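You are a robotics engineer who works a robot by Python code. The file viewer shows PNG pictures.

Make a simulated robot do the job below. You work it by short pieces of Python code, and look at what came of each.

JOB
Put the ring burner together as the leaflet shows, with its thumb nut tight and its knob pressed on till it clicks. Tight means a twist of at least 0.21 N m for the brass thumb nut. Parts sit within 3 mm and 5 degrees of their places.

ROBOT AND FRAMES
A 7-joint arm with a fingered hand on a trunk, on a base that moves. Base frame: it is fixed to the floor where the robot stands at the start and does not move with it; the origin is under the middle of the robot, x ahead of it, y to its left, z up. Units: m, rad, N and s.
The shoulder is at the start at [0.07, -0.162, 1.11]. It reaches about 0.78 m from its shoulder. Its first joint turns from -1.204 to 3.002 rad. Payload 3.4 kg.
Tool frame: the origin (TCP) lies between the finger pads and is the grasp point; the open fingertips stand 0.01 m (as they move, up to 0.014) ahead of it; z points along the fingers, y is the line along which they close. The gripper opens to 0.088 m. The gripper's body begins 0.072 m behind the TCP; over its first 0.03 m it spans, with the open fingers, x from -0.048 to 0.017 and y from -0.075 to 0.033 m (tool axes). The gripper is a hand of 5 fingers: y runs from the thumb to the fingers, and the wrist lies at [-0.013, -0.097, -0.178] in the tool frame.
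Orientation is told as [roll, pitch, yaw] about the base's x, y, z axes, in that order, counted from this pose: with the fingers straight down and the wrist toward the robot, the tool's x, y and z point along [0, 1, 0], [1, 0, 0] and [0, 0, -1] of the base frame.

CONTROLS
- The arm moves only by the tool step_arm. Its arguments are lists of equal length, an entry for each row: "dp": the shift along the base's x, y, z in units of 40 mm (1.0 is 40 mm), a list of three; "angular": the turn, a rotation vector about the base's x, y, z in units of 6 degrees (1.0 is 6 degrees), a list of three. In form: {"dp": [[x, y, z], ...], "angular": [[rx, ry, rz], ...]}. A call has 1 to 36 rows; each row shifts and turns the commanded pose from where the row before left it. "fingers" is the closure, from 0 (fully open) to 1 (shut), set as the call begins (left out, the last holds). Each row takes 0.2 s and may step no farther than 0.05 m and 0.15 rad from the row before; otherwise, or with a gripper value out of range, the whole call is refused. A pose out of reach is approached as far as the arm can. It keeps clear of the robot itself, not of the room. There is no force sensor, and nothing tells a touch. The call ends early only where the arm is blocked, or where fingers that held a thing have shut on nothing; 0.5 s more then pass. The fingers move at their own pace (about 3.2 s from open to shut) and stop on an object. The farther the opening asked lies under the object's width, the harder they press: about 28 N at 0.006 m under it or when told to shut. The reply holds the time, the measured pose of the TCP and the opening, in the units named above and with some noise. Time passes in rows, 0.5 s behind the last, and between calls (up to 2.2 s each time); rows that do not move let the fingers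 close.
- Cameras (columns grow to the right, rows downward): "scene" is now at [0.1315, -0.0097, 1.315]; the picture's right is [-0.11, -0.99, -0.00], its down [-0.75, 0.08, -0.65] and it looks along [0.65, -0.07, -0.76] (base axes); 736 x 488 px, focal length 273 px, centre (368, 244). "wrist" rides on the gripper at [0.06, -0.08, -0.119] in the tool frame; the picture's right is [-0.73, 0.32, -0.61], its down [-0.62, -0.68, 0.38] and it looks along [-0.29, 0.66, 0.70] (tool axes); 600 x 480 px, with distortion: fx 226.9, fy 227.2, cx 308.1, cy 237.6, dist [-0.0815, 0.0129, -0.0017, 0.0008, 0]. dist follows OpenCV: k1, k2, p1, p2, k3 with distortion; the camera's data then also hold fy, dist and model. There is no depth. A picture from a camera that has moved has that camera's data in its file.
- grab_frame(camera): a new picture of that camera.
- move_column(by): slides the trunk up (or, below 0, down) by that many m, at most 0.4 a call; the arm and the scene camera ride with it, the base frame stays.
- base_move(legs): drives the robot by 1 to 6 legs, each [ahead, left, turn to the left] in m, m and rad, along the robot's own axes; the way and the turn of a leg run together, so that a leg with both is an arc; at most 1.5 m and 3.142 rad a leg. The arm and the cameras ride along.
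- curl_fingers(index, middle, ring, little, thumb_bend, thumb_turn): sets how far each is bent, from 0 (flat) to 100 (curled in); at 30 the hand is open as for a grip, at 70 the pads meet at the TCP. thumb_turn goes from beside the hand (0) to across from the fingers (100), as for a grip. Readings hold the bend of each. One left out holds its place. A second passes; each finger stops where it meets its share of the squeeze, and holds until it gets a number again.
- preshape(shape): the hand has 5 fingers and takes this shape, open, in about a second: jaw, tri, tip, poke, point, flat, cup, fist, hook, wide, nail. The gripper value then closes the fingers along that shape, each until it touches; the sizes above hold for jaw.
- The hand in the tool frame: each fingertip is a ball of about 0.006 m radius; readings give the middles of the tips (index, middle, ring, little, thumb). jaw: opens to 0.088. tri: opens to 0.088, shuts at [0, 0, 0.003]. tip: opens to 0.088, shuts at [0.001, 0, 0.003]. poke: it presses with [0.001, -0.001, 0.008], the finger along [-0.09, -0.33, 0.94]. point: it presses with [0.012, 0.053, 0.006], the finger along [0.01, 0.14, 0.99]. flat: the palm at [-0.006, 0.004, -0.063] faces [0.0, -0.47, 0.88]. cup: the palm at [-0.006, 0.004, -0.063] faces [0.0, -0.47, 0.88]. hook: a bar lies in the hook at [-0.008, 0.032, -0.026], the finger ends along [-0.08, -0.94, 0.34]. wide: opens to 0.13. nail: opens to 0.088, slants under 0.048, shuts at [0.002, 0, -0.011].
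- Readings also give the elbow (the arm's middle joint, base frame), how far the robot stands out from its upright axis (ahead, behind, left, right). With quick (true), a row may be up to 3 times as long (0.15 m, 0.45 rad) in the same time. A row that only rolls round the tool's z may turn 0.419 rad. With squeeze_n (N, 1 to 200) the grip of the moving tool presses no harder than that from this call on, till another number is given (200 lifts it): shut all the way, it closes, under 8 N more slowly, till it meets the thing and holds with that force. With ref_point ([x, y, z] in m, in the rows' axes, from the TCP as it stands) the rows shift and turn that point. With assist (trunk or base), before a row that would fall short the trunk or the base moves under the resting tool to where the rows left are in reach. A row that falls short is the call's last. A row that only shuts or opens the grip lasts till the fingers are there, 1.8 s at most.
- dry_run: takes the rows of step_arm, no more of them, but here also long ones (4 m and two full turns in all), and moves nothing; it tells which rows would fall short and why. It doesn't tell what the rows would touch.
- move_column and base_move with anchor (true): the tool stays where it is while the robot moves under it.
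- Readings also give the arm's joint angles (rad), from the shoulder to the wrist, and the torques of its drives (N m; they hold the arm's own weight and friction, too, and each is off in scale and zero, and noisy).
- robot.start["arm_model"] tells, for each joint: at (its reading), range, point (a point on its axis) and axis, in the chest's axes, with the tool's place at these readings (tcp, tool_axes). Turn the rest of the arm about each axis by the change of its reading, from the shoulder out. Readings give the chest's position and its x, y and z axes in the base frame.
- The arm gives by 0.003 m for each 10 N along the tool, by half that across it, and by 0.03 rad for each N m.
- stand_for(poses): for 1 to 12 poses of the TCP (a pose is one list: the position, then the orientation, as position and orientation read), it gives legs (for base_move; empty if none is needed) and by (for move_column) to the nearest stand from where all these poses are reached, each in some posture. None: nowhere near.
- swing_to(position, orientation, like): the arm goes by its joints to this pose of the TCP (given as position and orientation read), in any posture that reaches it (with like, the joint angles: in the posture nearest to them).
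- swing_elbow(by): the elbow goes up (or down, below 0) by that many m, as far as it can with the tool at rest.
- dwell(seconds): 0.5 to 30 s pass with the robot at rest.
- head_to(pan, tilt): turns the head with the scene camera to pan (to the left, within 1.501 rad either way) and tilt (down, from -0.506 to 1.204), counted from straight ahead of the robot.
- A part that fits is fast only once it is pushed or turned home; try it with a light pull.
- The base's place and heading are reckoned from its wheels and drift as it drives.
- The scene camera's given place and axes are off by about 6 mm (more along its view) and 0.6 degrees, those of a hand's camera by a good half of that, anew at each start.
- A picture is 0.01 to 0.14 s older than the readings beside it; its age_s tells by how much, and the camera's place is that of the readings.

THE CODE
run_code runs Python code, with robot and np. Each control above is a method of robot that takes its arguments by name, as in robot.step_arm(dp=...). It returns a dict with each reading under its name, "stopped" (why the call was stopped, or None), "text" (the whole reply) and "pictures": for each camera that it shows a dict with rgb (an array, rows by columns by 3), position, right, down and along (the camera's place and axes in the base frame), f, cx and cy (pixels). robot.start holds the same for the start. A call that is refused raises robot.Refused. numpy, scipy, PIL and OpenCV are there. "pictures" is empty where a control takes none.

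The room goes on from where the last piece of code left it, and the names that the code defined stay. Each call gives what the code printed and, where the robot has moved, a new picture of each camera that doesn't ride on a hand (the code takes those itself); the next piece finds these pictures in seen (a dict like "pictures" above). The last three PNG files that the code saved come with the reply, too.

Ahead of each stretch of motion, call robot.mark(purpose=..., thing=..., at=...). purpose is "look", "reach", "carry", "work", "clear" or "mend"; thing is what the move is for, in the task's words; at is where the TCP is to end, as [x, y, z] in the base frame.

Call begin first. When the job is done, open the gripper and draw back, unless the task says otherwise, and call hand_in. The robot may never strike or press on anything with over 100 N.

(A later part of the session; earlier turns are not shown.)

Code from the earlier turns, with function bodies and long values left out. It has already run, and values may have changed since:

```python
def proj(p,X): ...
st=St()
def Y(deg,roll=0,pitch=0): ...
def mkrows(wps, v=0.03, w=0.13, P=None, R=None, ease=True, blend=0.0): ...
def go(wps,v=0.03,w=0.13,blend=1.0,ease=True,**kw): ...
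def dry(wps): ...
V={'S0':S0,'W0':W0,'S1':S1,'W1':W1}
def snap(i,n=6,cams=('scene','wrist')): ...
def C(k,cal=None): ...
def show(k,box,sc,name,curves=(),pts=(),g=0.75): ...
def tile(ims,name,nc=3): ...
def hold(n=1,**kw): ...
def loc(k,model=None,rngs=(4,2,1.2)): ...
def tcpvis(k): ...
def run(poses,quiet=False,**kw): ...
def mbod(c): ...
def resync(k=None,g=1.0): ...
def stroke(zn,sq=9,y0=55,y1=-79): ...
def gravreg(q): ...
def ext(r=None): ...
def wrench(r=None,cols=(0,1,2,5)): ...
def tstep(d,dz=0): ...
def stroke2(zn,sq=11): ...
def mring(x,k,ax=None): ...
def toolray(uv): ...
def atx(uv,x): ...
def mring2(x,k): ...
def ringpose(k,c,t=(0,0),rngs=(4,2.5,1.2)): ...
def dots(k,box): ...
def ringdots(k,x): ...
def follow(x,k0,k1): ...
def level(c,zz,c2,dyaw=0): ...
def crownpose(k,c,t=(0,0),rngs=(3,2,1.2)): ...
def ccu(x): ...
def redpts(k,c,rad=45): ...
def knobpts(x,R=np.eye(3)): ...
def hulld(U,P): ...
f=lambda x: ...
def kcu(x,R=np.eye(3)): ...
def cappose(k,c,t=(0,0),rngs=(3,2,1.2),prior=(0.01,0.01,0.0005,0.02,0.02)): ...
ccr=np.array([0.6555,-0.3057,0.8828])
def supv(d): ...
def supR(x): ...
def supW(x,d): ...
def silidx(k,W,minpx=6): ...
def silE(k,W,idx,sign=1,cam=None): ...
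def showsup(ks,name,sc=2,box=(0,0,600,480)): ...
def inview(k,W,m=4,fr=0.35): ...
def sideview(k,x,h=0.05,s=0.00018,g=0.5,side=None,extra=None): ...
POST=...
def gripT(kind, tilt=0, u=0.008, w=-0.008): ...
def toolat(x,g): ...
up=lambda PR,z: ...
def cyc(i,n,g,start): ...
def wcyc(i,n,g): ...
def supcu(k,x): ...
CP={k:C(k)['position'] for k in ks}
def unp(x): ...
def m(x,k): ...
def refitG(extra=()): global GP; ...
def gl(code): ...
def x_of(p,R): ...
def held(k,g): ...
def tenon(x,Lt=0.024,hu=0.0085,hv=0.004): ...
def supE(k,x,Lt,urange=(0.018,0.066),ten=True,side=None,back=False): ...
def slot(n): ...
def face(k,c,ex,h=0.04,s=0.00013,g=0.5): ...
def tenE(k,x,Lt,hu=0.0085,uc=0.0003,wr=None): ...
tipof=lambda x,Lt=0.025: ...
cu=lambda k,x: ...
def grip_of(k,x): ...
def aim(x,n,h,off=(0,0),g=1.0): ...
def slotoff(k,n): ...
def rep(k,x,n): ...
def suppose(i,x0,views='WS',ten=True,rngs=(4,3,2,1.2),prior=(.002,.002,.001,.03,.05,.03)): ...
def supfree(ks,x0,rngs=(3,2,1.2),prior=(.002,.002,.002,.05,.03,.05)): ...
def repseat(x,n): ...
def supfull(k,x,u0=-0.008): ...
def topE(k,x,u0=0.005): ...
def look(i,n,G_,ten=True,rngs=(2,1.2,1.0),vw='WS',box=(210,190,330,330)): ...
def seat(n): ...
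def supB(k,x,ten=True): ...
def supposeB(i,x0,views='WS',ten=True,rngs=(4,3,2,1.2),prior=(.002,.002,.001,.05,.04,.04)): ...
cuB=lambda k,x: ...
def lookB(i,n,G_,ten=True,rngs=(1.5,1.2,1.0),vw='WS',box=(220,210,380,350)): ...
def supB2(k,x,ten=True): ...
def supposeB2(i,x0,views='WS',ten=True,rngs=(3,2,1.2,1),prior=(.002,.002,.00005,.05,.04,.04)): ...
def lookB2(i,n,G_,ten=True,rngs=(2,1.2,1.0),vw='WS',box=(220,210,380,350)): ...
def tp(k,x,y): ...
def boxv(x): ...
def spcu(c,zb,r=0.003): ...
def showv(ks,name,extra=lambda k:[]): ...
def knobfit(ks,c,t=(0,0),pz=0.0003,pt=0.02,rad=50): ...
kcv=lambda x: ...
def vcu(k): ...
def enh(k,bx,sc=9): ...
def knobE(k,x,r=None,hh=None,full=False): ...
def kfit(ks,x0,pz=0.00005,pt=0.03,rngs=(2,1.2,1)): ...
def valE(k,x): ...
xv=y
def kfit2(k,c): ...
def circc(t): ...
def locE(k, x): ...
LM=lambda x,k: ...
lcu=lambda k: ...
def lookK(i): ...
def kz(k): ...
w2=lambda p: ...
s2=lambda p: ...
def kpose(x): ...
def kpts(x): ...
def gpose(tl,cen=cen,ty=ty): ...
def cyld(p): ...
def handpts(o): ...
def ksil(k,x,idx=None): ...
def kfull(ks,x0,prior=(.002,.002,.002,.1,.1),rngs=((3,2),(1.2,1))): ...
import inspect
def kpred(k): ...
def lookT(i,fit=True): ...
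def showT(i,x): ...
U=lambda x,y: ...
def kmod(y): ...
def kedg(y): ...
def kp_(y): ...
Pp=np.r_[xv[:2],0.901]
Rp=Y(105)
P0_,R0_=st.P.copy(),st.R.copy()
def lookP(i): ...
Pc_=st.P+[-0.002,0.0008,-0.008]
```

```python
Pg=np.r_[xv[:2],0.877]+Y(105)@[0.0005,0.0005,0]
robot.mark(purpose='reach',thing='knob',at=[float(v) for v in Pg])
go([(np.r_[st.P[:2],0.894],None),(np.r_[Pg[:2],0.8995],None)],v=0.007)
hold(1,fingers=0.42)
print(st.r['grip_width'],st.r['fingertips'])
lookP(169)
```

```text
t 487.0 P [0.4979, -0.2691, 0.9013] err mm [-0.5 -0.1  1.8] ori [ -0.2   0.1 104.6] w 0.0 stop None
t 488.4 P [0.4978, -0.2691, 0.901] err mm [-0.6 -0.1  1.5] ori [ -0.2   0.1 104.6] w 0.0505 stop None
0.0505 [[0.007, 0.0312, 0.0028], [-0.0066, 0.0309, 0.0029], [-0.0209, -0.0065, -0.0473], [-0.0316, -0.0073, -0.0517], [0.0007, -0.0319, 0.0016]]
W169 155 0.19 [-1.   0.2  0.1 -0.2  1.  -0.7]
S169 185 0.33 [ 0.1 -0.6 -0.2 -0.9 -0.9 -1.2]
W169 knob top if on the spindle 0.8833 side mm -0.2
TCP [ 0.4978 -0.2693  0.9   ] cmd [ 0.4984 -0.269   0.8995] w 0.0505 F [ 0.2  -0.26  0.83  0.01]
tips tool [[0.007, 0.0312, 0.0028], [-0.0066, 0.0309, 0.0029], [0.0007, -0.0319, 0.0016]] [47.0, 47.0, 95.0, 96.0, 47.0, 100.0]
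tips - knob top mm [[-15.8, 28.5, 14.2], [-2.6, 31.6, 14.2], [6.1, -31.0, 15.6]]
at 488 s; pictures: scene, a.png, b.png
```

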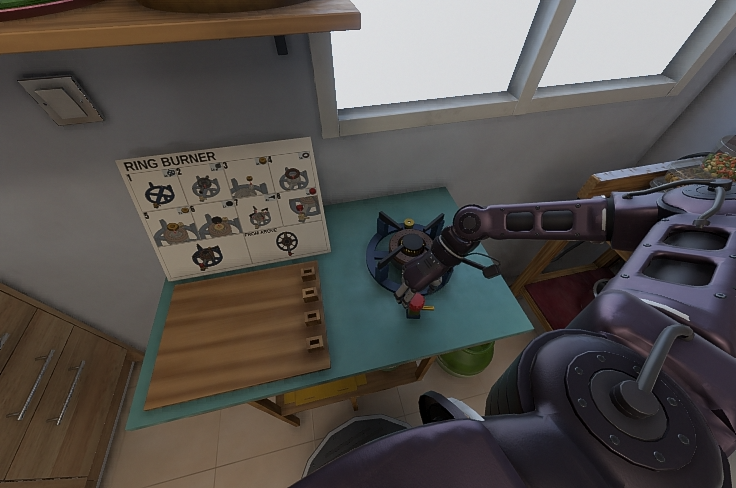

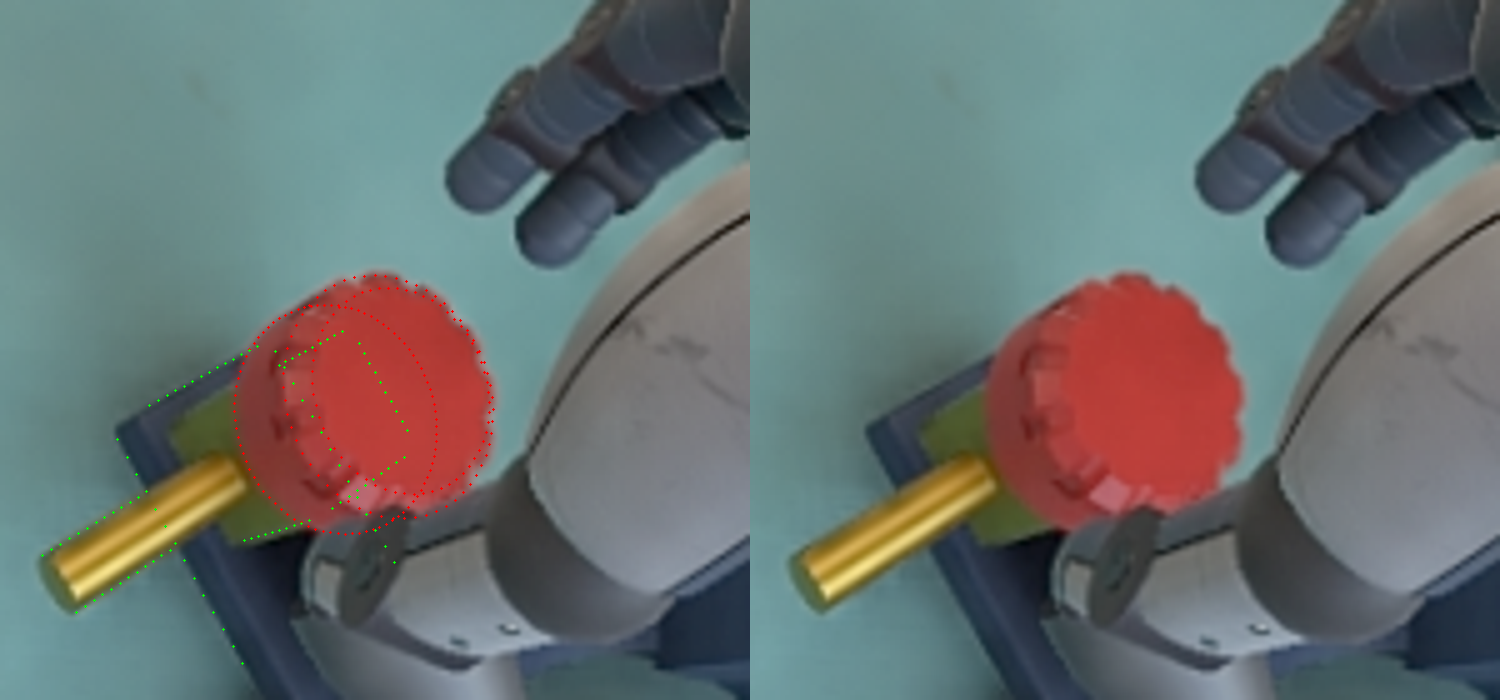

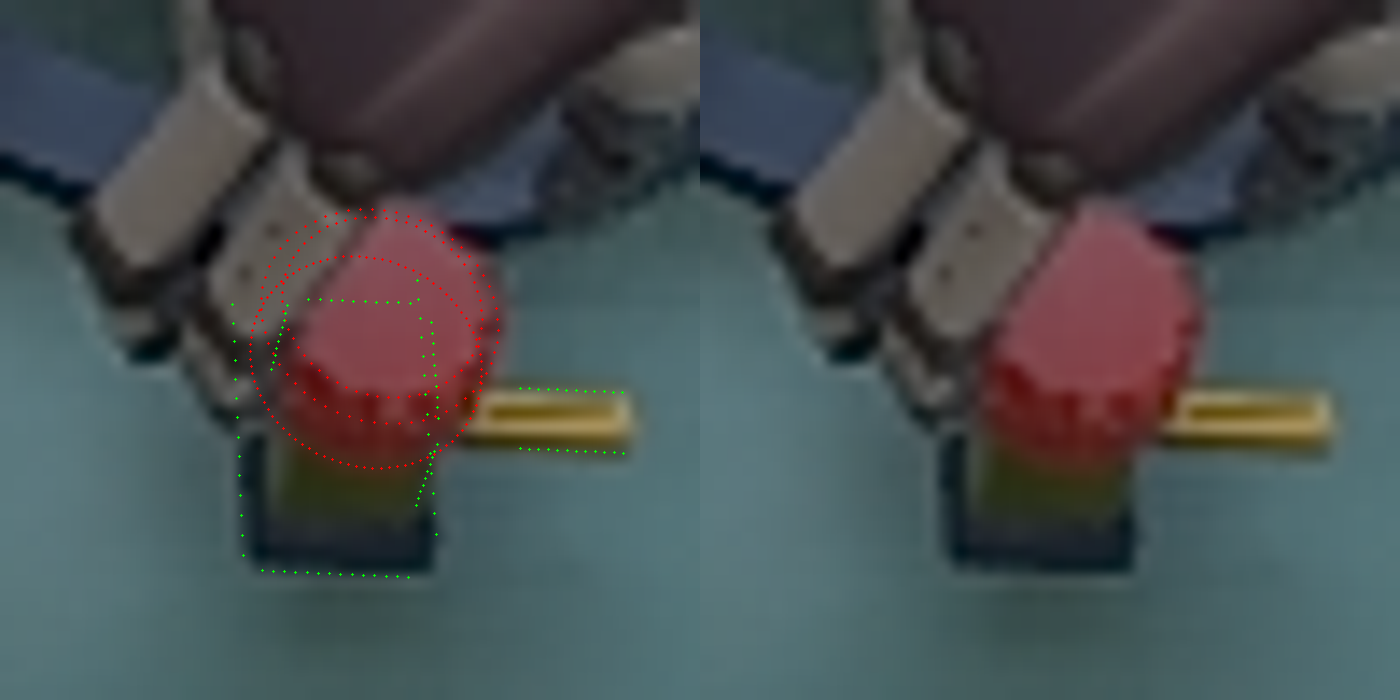

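```python
resync('W169')
go([(Pg+[0.0003,0,0],None)],v=0.007)
hold(2,fingers=1,squeeze_n=9)
lookP(170)
```

```text
t 489.7 P [0.4973, -0.2677, 0.8773] err mm [-1.4  1.3  0.3] ori [ -0.2   0.1 104.6] w 0.0501 stop None
t 491.6 P [0.4975, -0.2676, 0.8774] err mm [-1.2  1.4  0.4] ori [ -0.2   0.1 104.6] w 0.031 stop None
W170 149 0.17 [-0.3  0.   0.9  0.9 -0.4 -2.5]
S170 184 0.25 [ 0.  -0.4 -0.6 -0.8 -0.9 -1.6]
W170 knob top if on the spindle 0.8831 side mm -0.2
TCP [ 0.4981 -0.2684  0.8763] cmd [ 0.4987 -0.269   0.877 ] w 0.031 F [0.43 0.25 0.22 0.04]
tips tool [[0.0074, 0.0197, 0.0028], [-0.0062, 0.0211, 0.004], [-0.0003, -0.0237, 0.0018]] [57.0, 56.0, 99.0, 100.0, 55.0, 100.0]
tips - knob top mm [[-13.0, 18.1, -9.5], [-0.2, 22.9, -10.6], [5.5, -21.9, -8.4]]
at 492 s; pictures: scene, a.png, b.png
```

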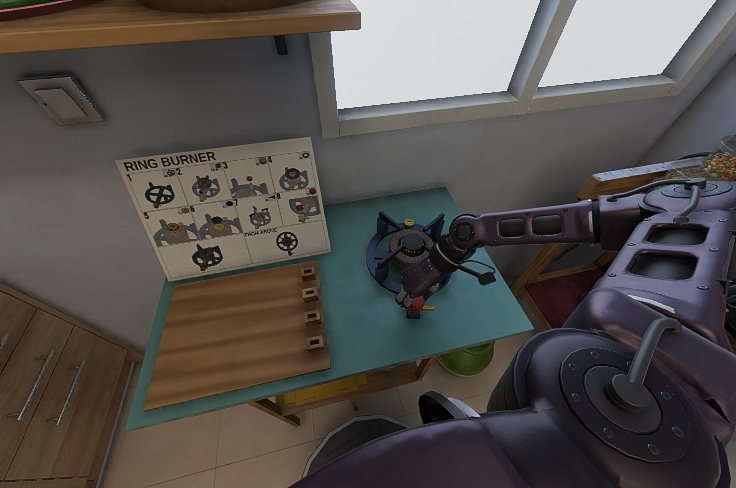

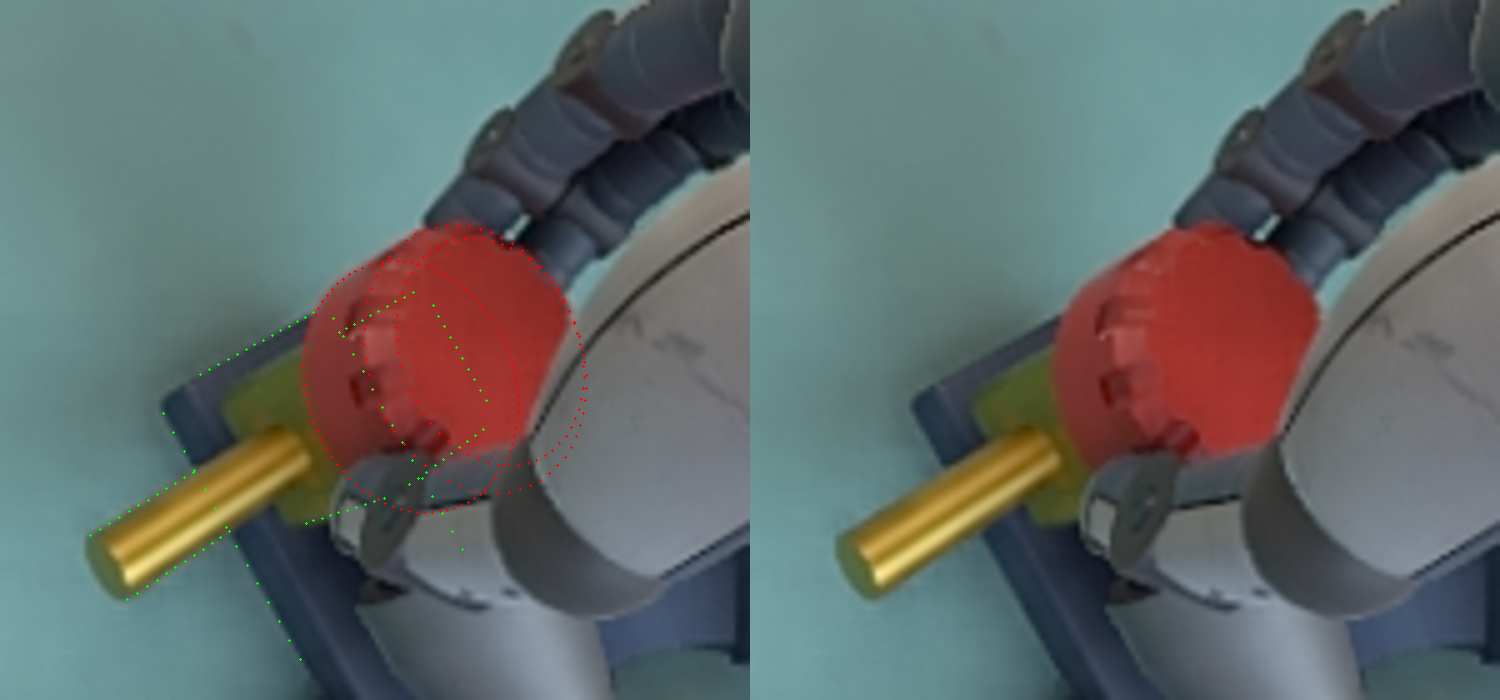

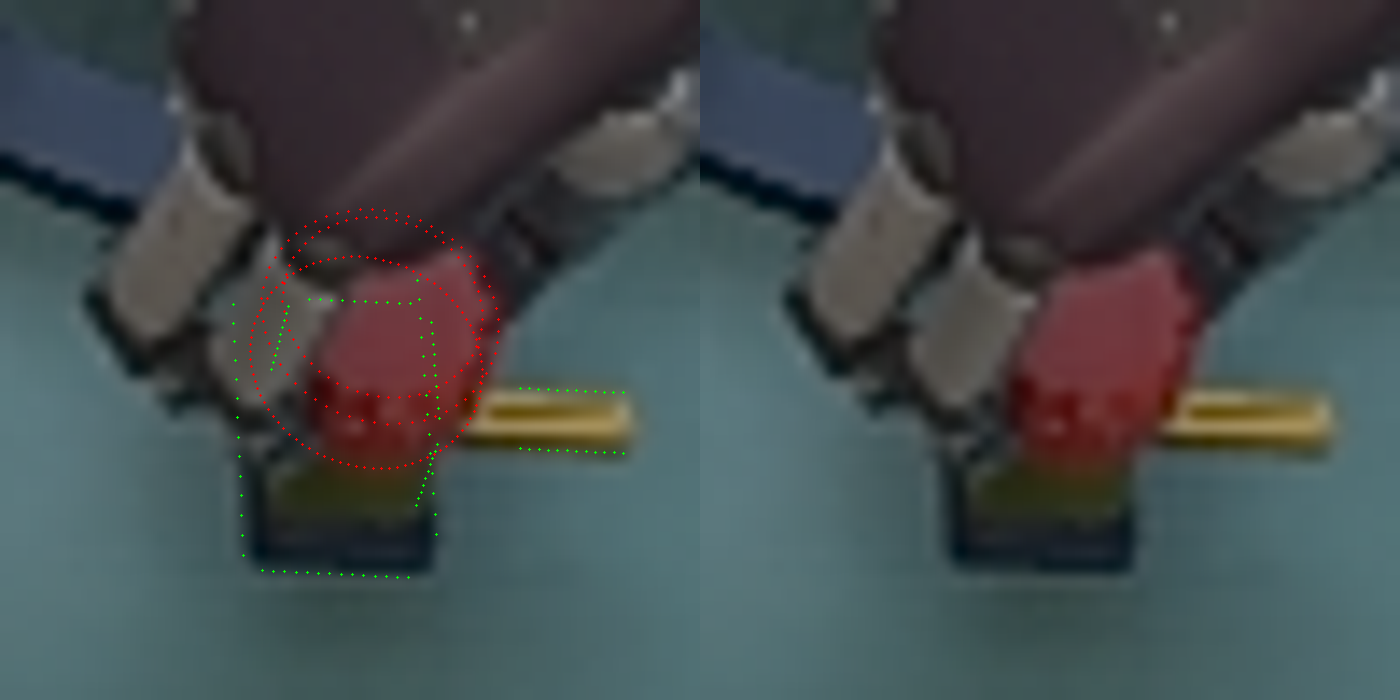

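```python
robot.mark(purpose='work',thing='knob',at=[float(v) for v in st.P+[0,0,0.003]])
go([(st.P+[0,0,0.003],None)],v=0.0015)
lookP(171)
```

```text
t 492.6 P [0.4983, -0.2675, 0.8781] err mm [-0.4  1.5 -1.9] ori [ -0.2   0.1 104.5] w 0.0295 stop None
W171 136 0.11 [-0.3  0.6  0.1  1.   0.4 -2.3]
S171 203 0.37 [ 0.1 -0.1 -0.8 -0.4 -0.7 -0.1]
W171 knob top if on the spindle 0.883 side mm -0.1
TCP [ 0.4982 -0.2688  0.8776] cmd [ 0.4987 -0.269   0.88  ] w 0.0295 F [ 1.   -0.48 -4.01 -0.02]
tips tool [[0.0074, 0.0197, 0.0028], [-0.0062, 0.0211, 0.004], [0.0001, -0.0227, 0.0026]] [57.0, 56.0, 100.0, 100.0, 55.0, 100.0]
tips - knob top mm [[-12.9, 17.8, -8.2], [-0.1, 22.6, -9.3], [4.8, -21.4, -7.9]]
at 493 s; pictures: scene, a.png, b.png
```

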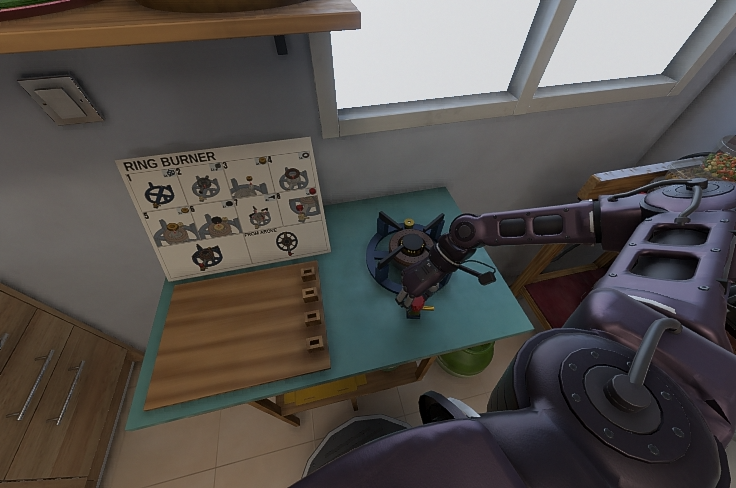

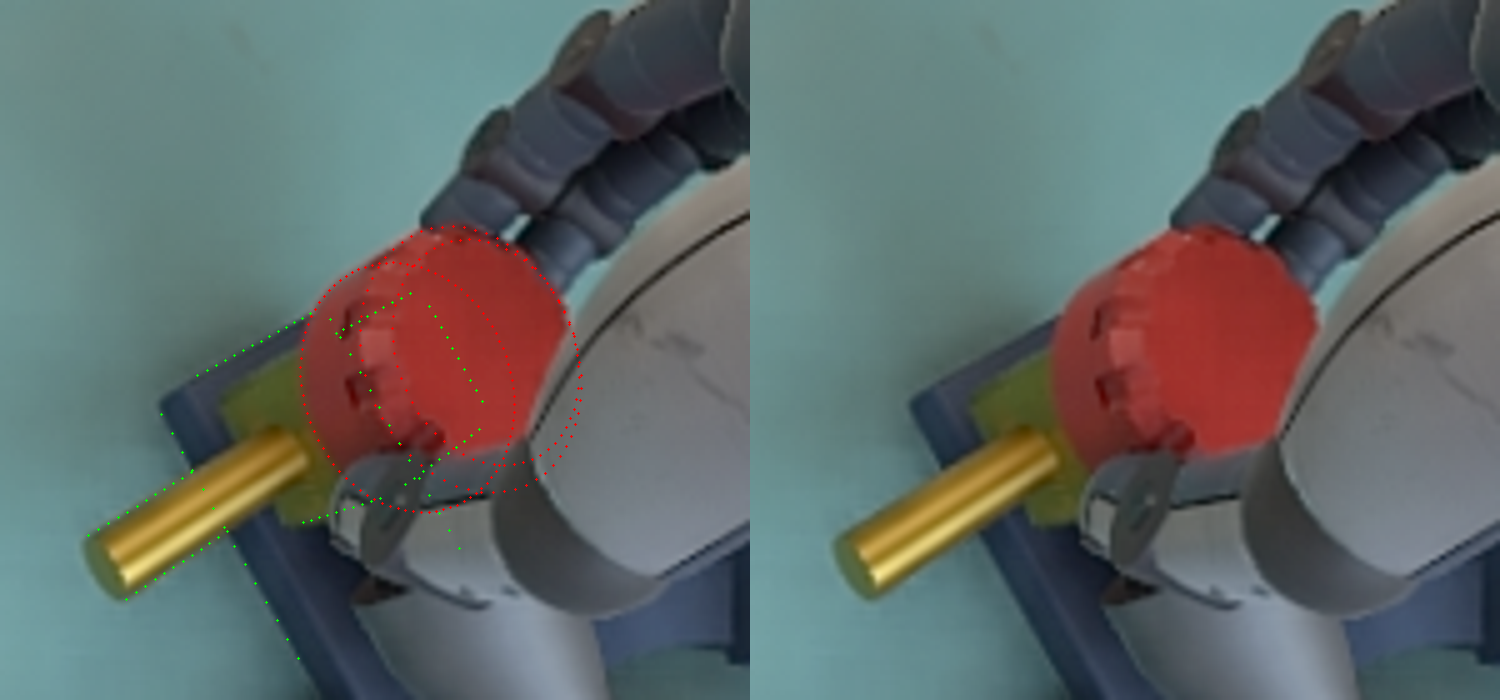

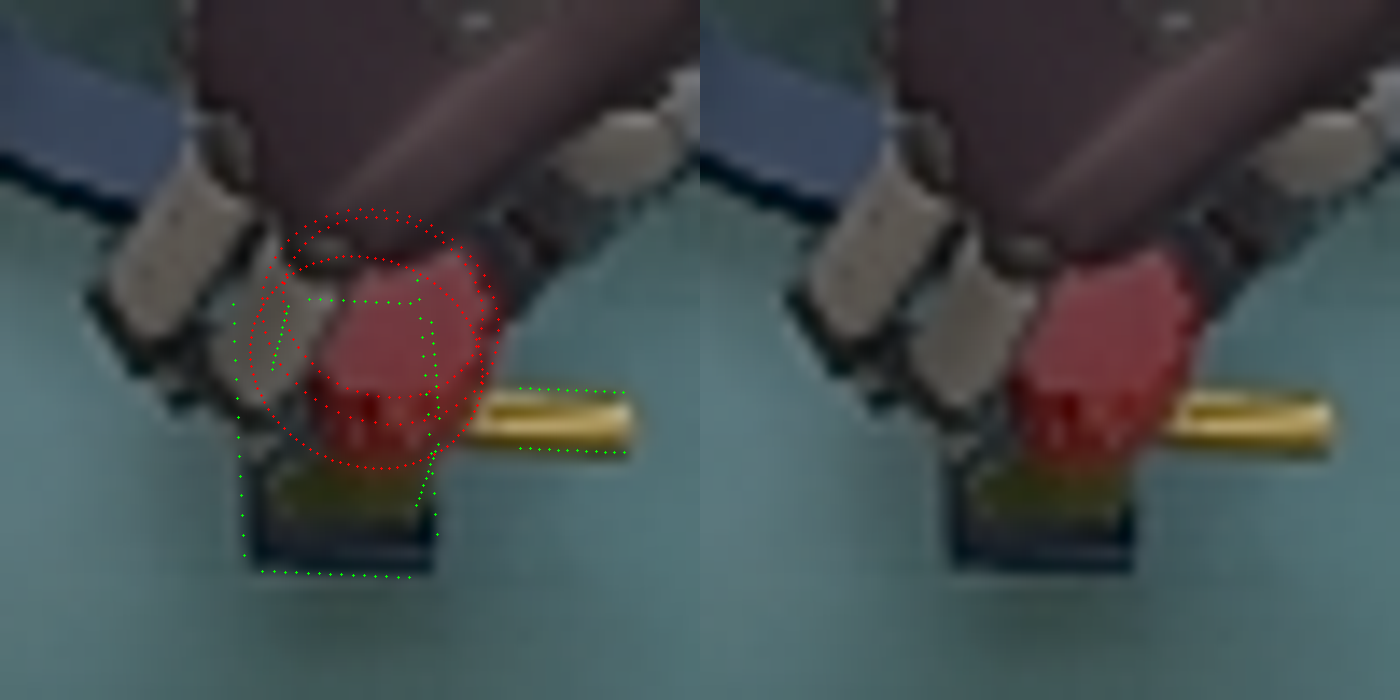

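```python
for k in ['W148','W149','W150','W151','W169','W170','W171']:
    print(k,wrench(V[k]['r']),V[k]['cmd'][0],tcpvis(k)[0]);kz(k)
```

```text
W148 [-1.61 -2.46 21.99 -0.04] [ 0.4977 -0.2682  0.8651] [ 0.496  -0.2666  0.8732]
W148 knob top if on the spindle 0.8827 side mm -0.1
W149 [-0.97 -0.59  0.11  0.  ] [ 0.4977 -0.2679  0.8765] [ 0.4962 -0.2673  0.8754]
W149 knob top if on the spindle 0.8829 side mm -0.1
W150 [-1.28  0.68  0.06  0.05] [ 0.4977 -0.2679  0.8795] [ 0.4968 -0.2672  0.8798]
W150 knob top if on the spindle 0.8882 side mm 0.3
W151 [ 0.22  0.05 -0.51 -0.04] [ 0.4977 -0.2679  0.9005] [ 0.4965 -0.2671  0.9006]
W151 knob top if on the spindle 0.8798 side mm 1.5
W169 [ 0.2  -0.26  0.83  0.01] [ 0.4984 -0.269   0.8995] [ 0.4978 -0.2693  0.9   ]
W169 knob top if on the spindle 0.8833 side mm -0.2
W170 [0.43 0.25 0.22 0.04] [ 0.4987 -0.269   0.877 ] [ 0.4981 -0.2684  0.8763]
W170 knob top if on the spindle 0.8831 side mm -0.2
W171 [ 1.   -0.48 -4.01 -0.02] [ 0.4987 -0.269   0.88  ] [ 0.4982 -0.2688  0.8776]
W171 knob top if on the spindle 0.883 side mm -0.1
at 493 s; pictures: none, as the robot has not moved
```

```python
go([(st.P+[0,0,0.0013],None)],v=0.0015)
lookP(172)
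```

```text
t 493.2 P [0.4985, -0.2675, 0.8785] err mm [-0.2  1.5 -2.8] ori [ -0.1   0.1 104.6] w 0.0299 stop None
W172 131 0.16 [-0.4  0.7  0.3  1.   0.4 -2.4]
S172 181 0.36 [ 0.3  0.4 -0.8  0.  -0.8 -0. ]
W172 knob top if on the spindle 0.8833 side mm -0.1
TCP [ 0.4984 -0.2687  0.8777] cmd [ 0.4987 -0.269   0.8813] w 0.0299 F [  0.55   1.41 -10.67   0.04]
tips tool [[0.0076, 0.0207, 0.0032], [-0.0071, 0.0211, 0.0034], [-0.0005, -0.0226, 0.0024]] [57.0, 57.0, 100.0, 100.0, 55.0, 100.0]
tips - knob top mm [[-13.1, 18.7, -8.4], [1.0, 22.8, -8.6], [5.6, -21.1, -7.6]]
at 493 s; pictures: scene, a.png, b.png
```

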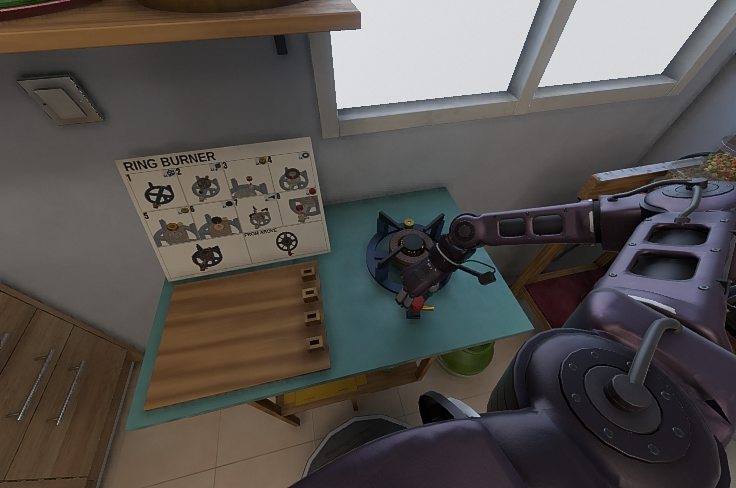

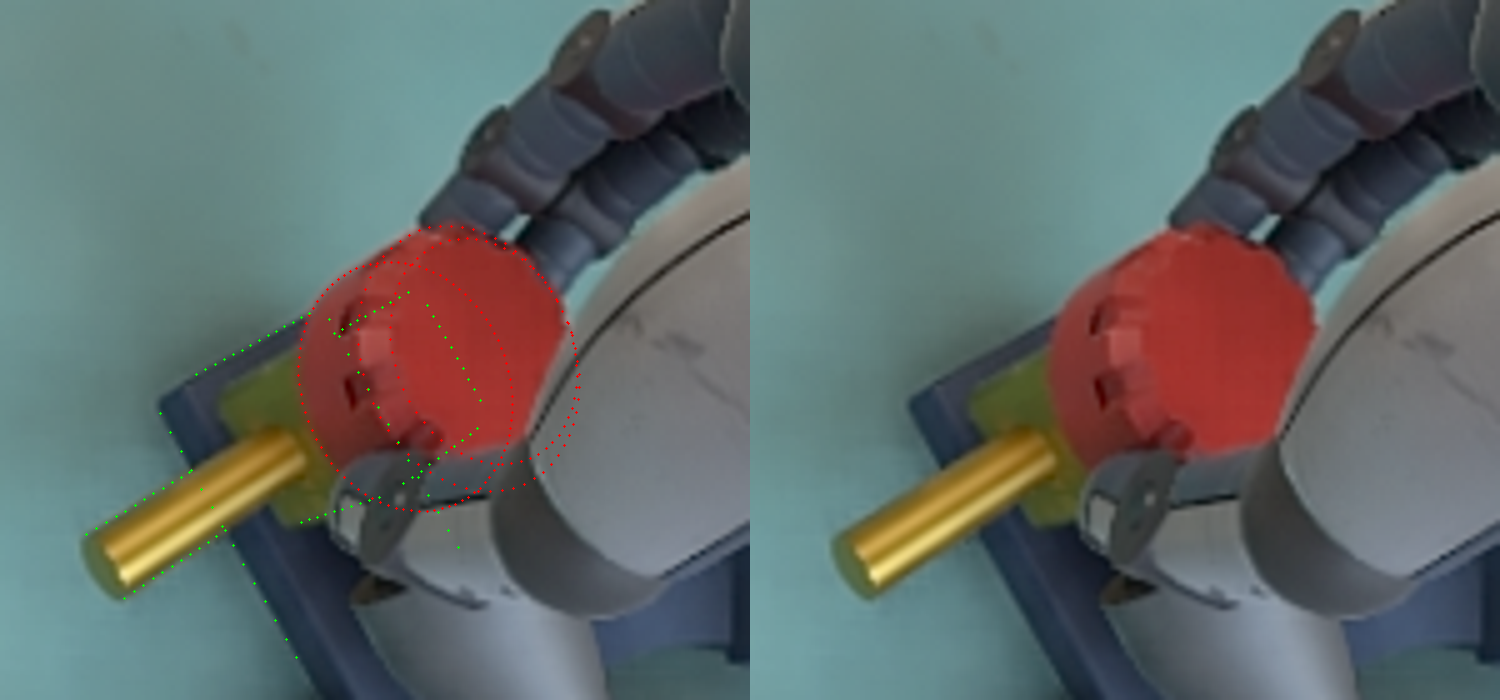

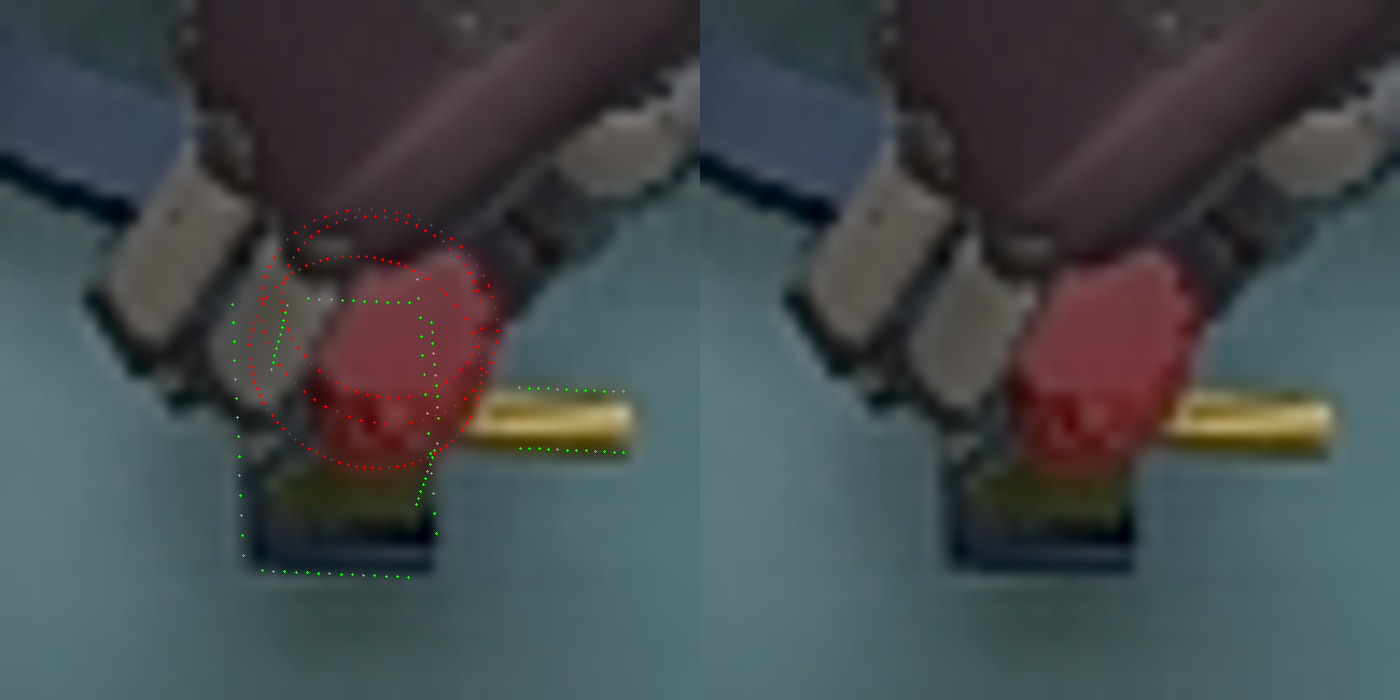

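```python
Pe=np.array([0.46,-0.39,1.02]);Re=Y(35)
wps=[(np.r_[st.P[:2],0.935],None,0.012),(Pe,Re)]
dry(wps)
robot.mark(purpose='clear',thing='knob',at=[float(v) for v in Pe])
go([(st.P-[0,0,0.0038],None)],v=0.004)
P0_,R0_=st.P.copy(),st.R.copy()
run([(P0_,R0_)]*4+mkrows(wps,v=0.025,w=0.13,blend=1.0),fingers=0.0)
snap(173,n=10)
for k in('W173','S173'): CP[k]=C(k)['position'];loc(k,rngs=(5,3,2,1.2))
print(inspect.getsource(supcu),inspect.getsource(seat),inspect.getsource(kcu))
show('W173',(0,0,600,480),2.5,'a.png')
show('S173',(350,195,475,330),9,'b.png')
```

```text
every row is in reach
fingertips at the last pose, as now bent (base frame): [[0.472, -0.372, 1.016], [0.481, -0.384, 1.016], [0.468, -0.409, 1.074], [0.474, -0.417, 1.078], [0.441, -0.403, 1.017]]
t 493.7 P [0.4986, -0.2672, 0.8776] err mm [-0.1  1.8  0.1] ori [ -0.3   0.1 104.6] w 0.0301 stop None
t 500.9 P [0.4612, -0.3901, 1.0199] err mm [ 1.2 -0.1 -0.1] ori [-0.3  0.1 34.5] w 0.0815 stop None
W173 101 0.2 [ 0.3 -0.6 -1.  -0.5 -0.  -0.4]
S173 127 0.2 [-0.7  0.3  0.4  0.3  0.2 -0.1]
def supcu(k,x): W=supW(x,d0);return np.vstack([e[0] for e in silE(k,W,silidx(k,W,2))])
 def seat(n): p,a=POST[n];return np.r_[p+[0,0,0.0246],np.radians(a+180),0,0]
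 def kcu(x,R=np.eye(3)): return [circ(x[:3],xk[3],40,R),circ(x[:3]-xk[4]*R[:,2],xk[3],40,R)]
at 505 s; pictures: scene, a.png, b.png
```

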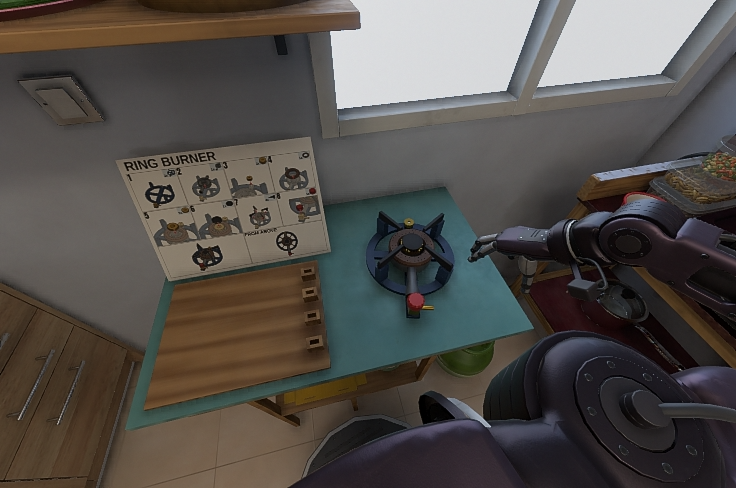

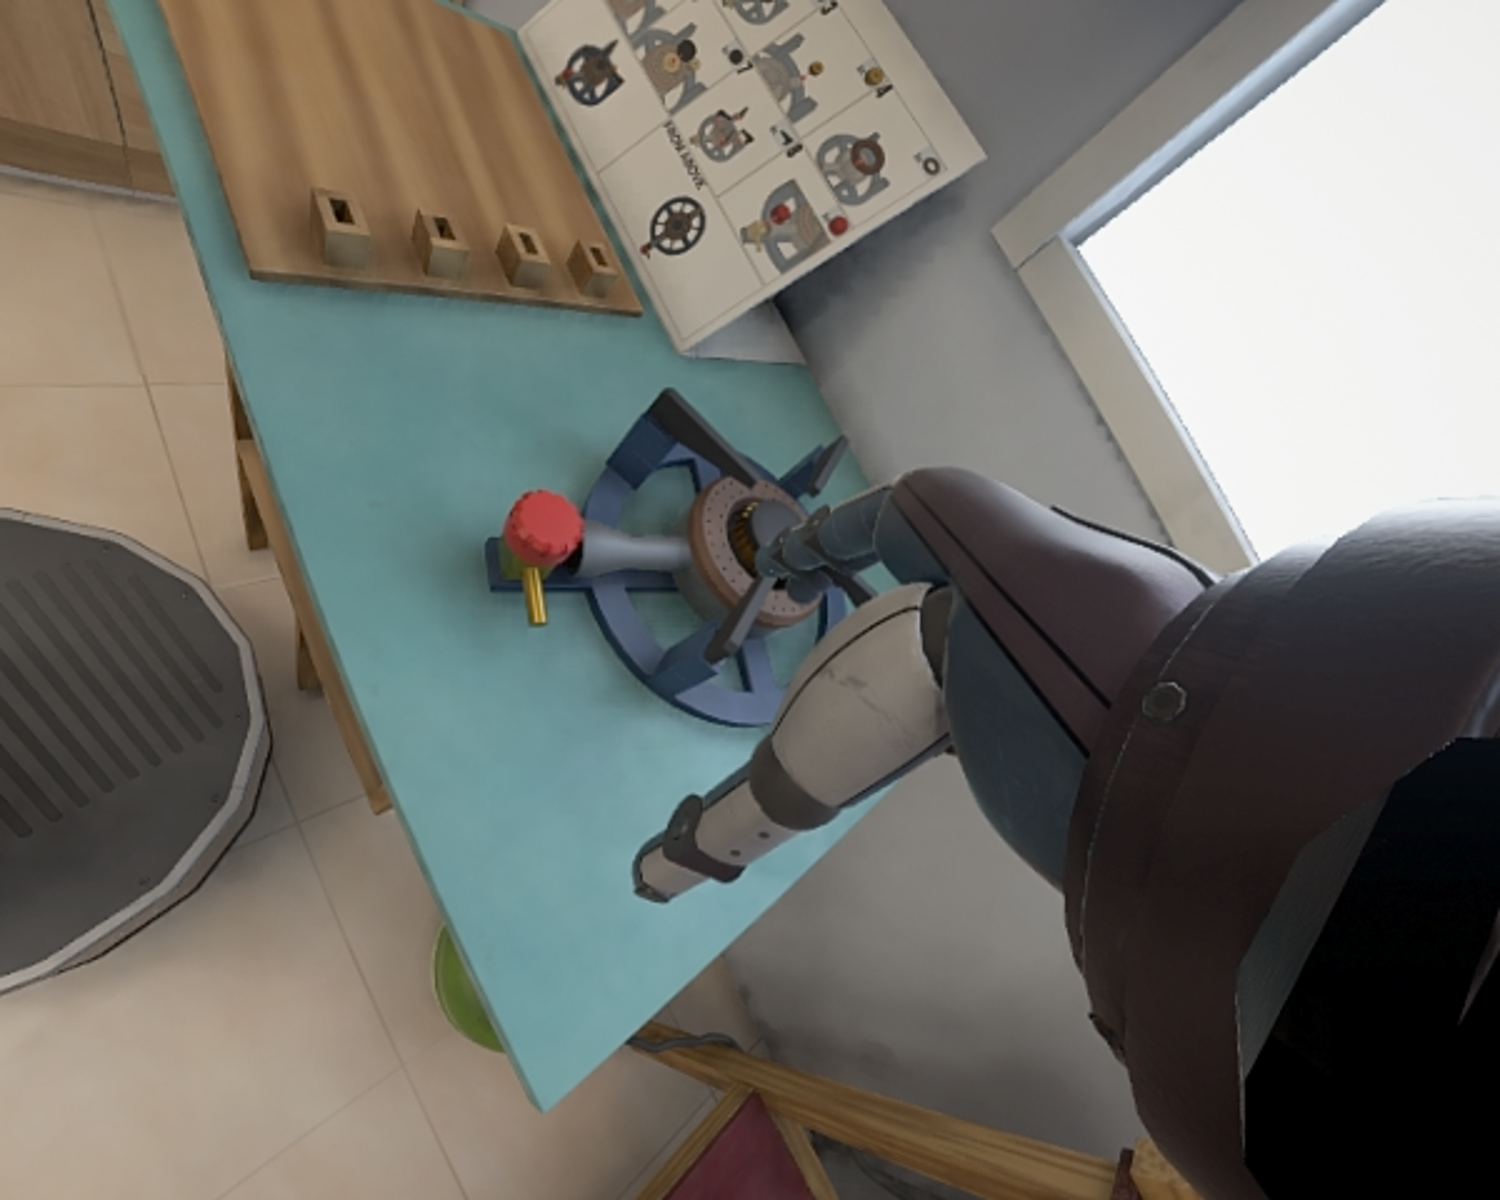

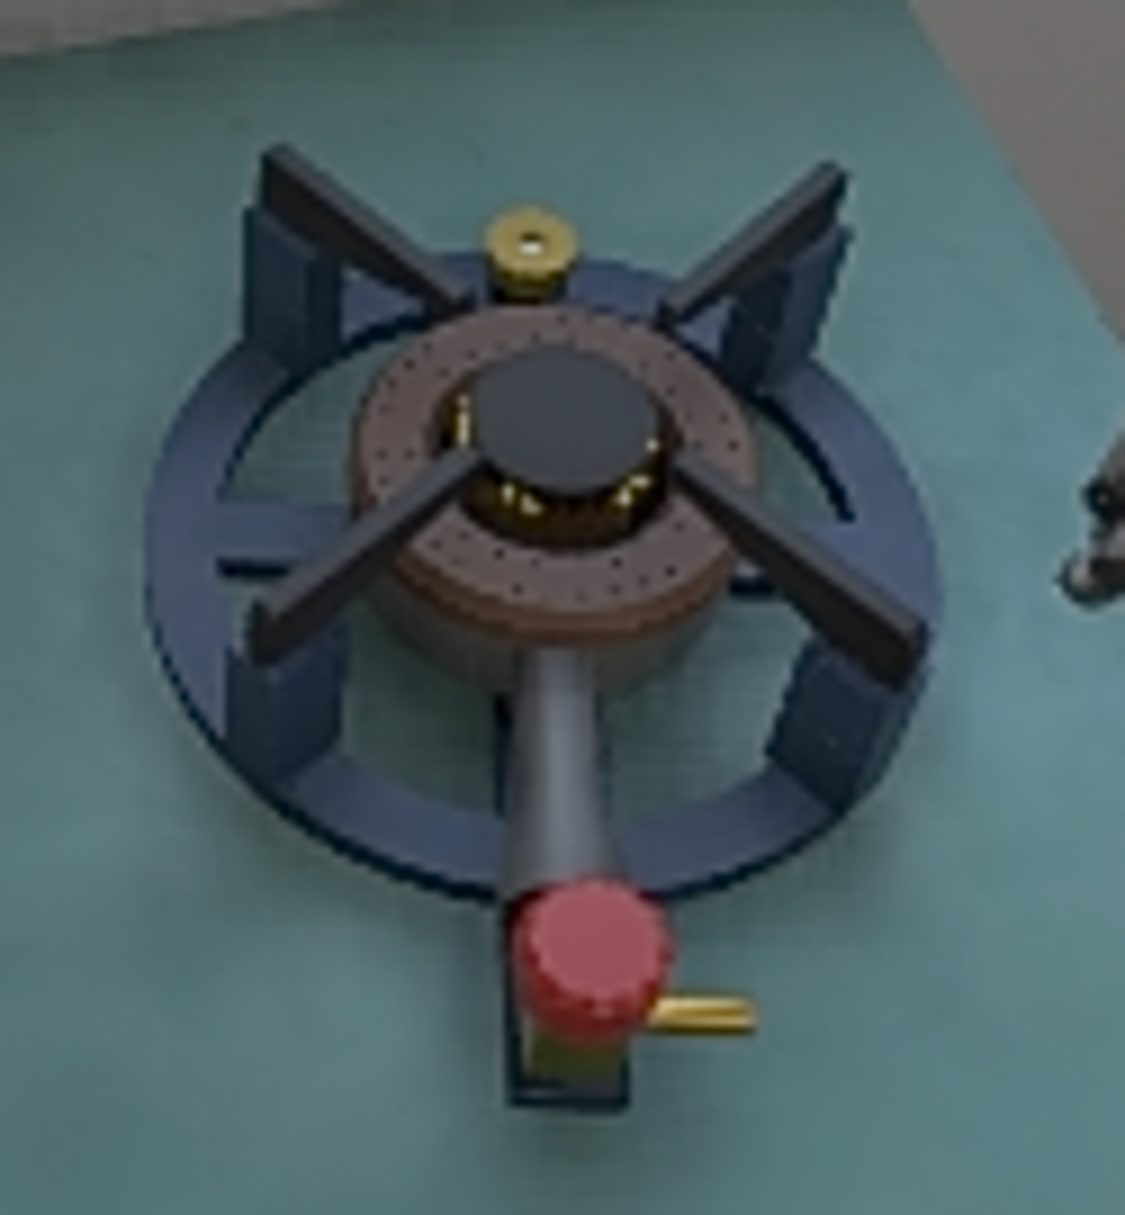

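```python
xkn=np.r_[xv[:2],0.8829-0.0195,0,0]
names=list(POST.keys()) if isinstance(POST,dict) else range(len(POST))
def cu(k): return [np.vstack([supcu(k,seat(n)) for n in names]),np.vstack(kcu(np.r_[ccr[:2],0.8906])[:1]),kpts(xkn)]
a=show('W173',(185,140,365,300),6,None,cu('W173'));b=show('S173',(360,200,465,325),8,None,cu('S173'))
tile([a,b],'a.png',2);kz('W173')
tile([show('W160',(390,90,500,210),8,None),show('W173',(205,5,315,125),8,None)],'b.png',2)
tile([show('S0',(0,0,736,488),1.3,None),show('S173',(0,0,736,488),1.3,None)],'c.png',2)
```

```text
W173 knob top if on the spindle 0.8833 side mm 0.3
at 505 s; pictures: b.png, c.png
```

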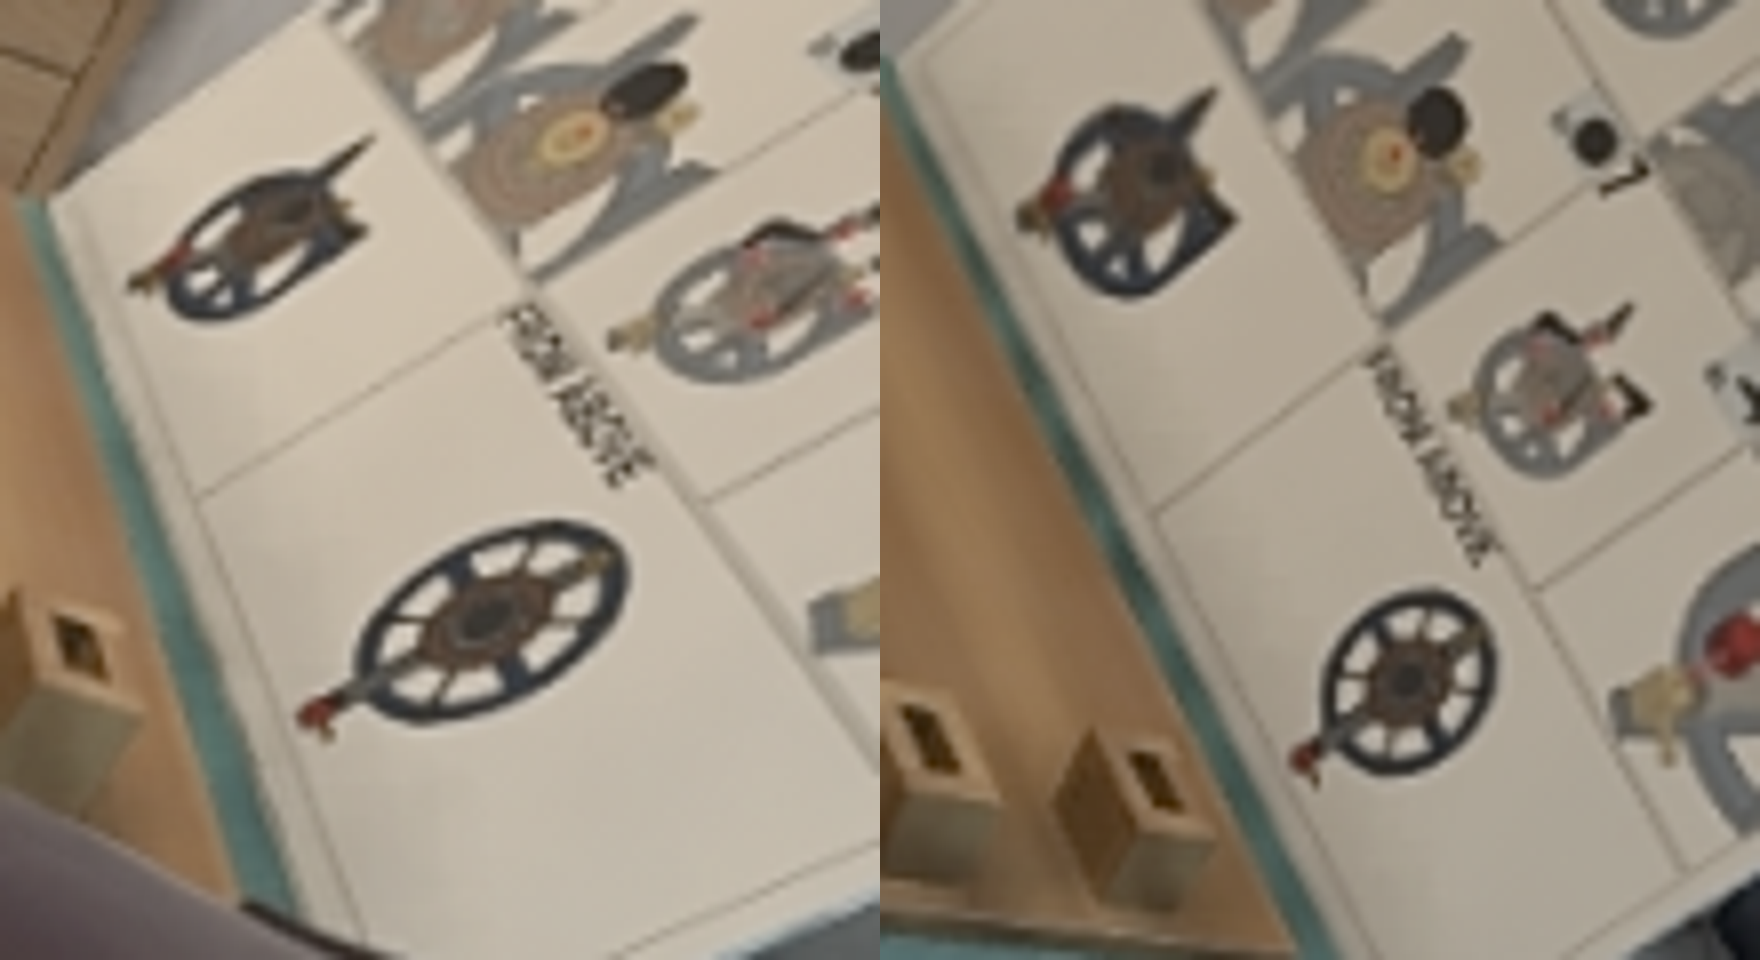

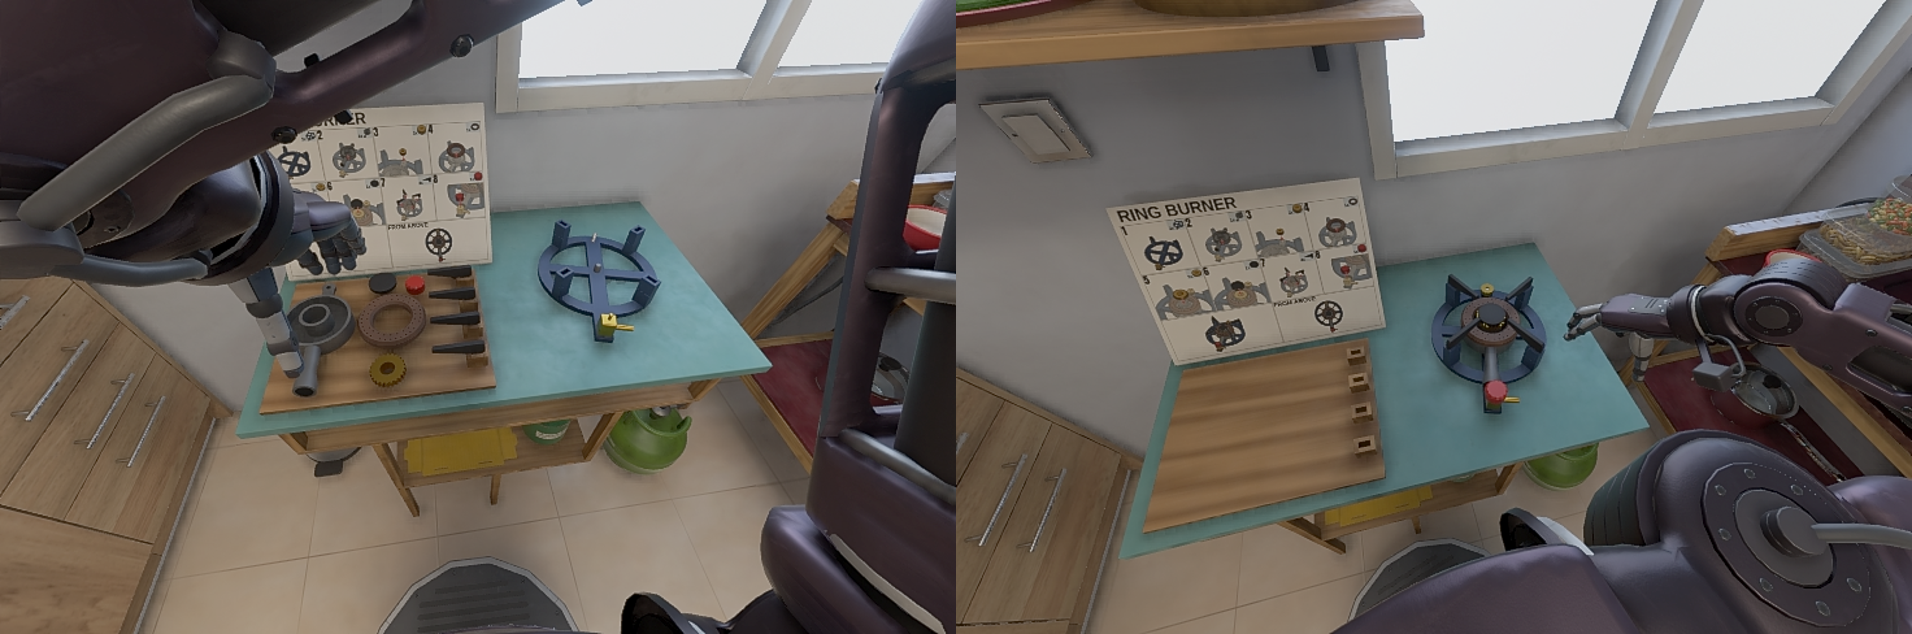

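```python
show('W173',(185,140,365,300),6,'d.png',cu('W173'));show('S173',(360,200,465,325),8,'e.png',cu('S173'))
print(st.r['grip_width'])
```

```text
0.0815
at 505 s; pictures: d.png, e.png
```

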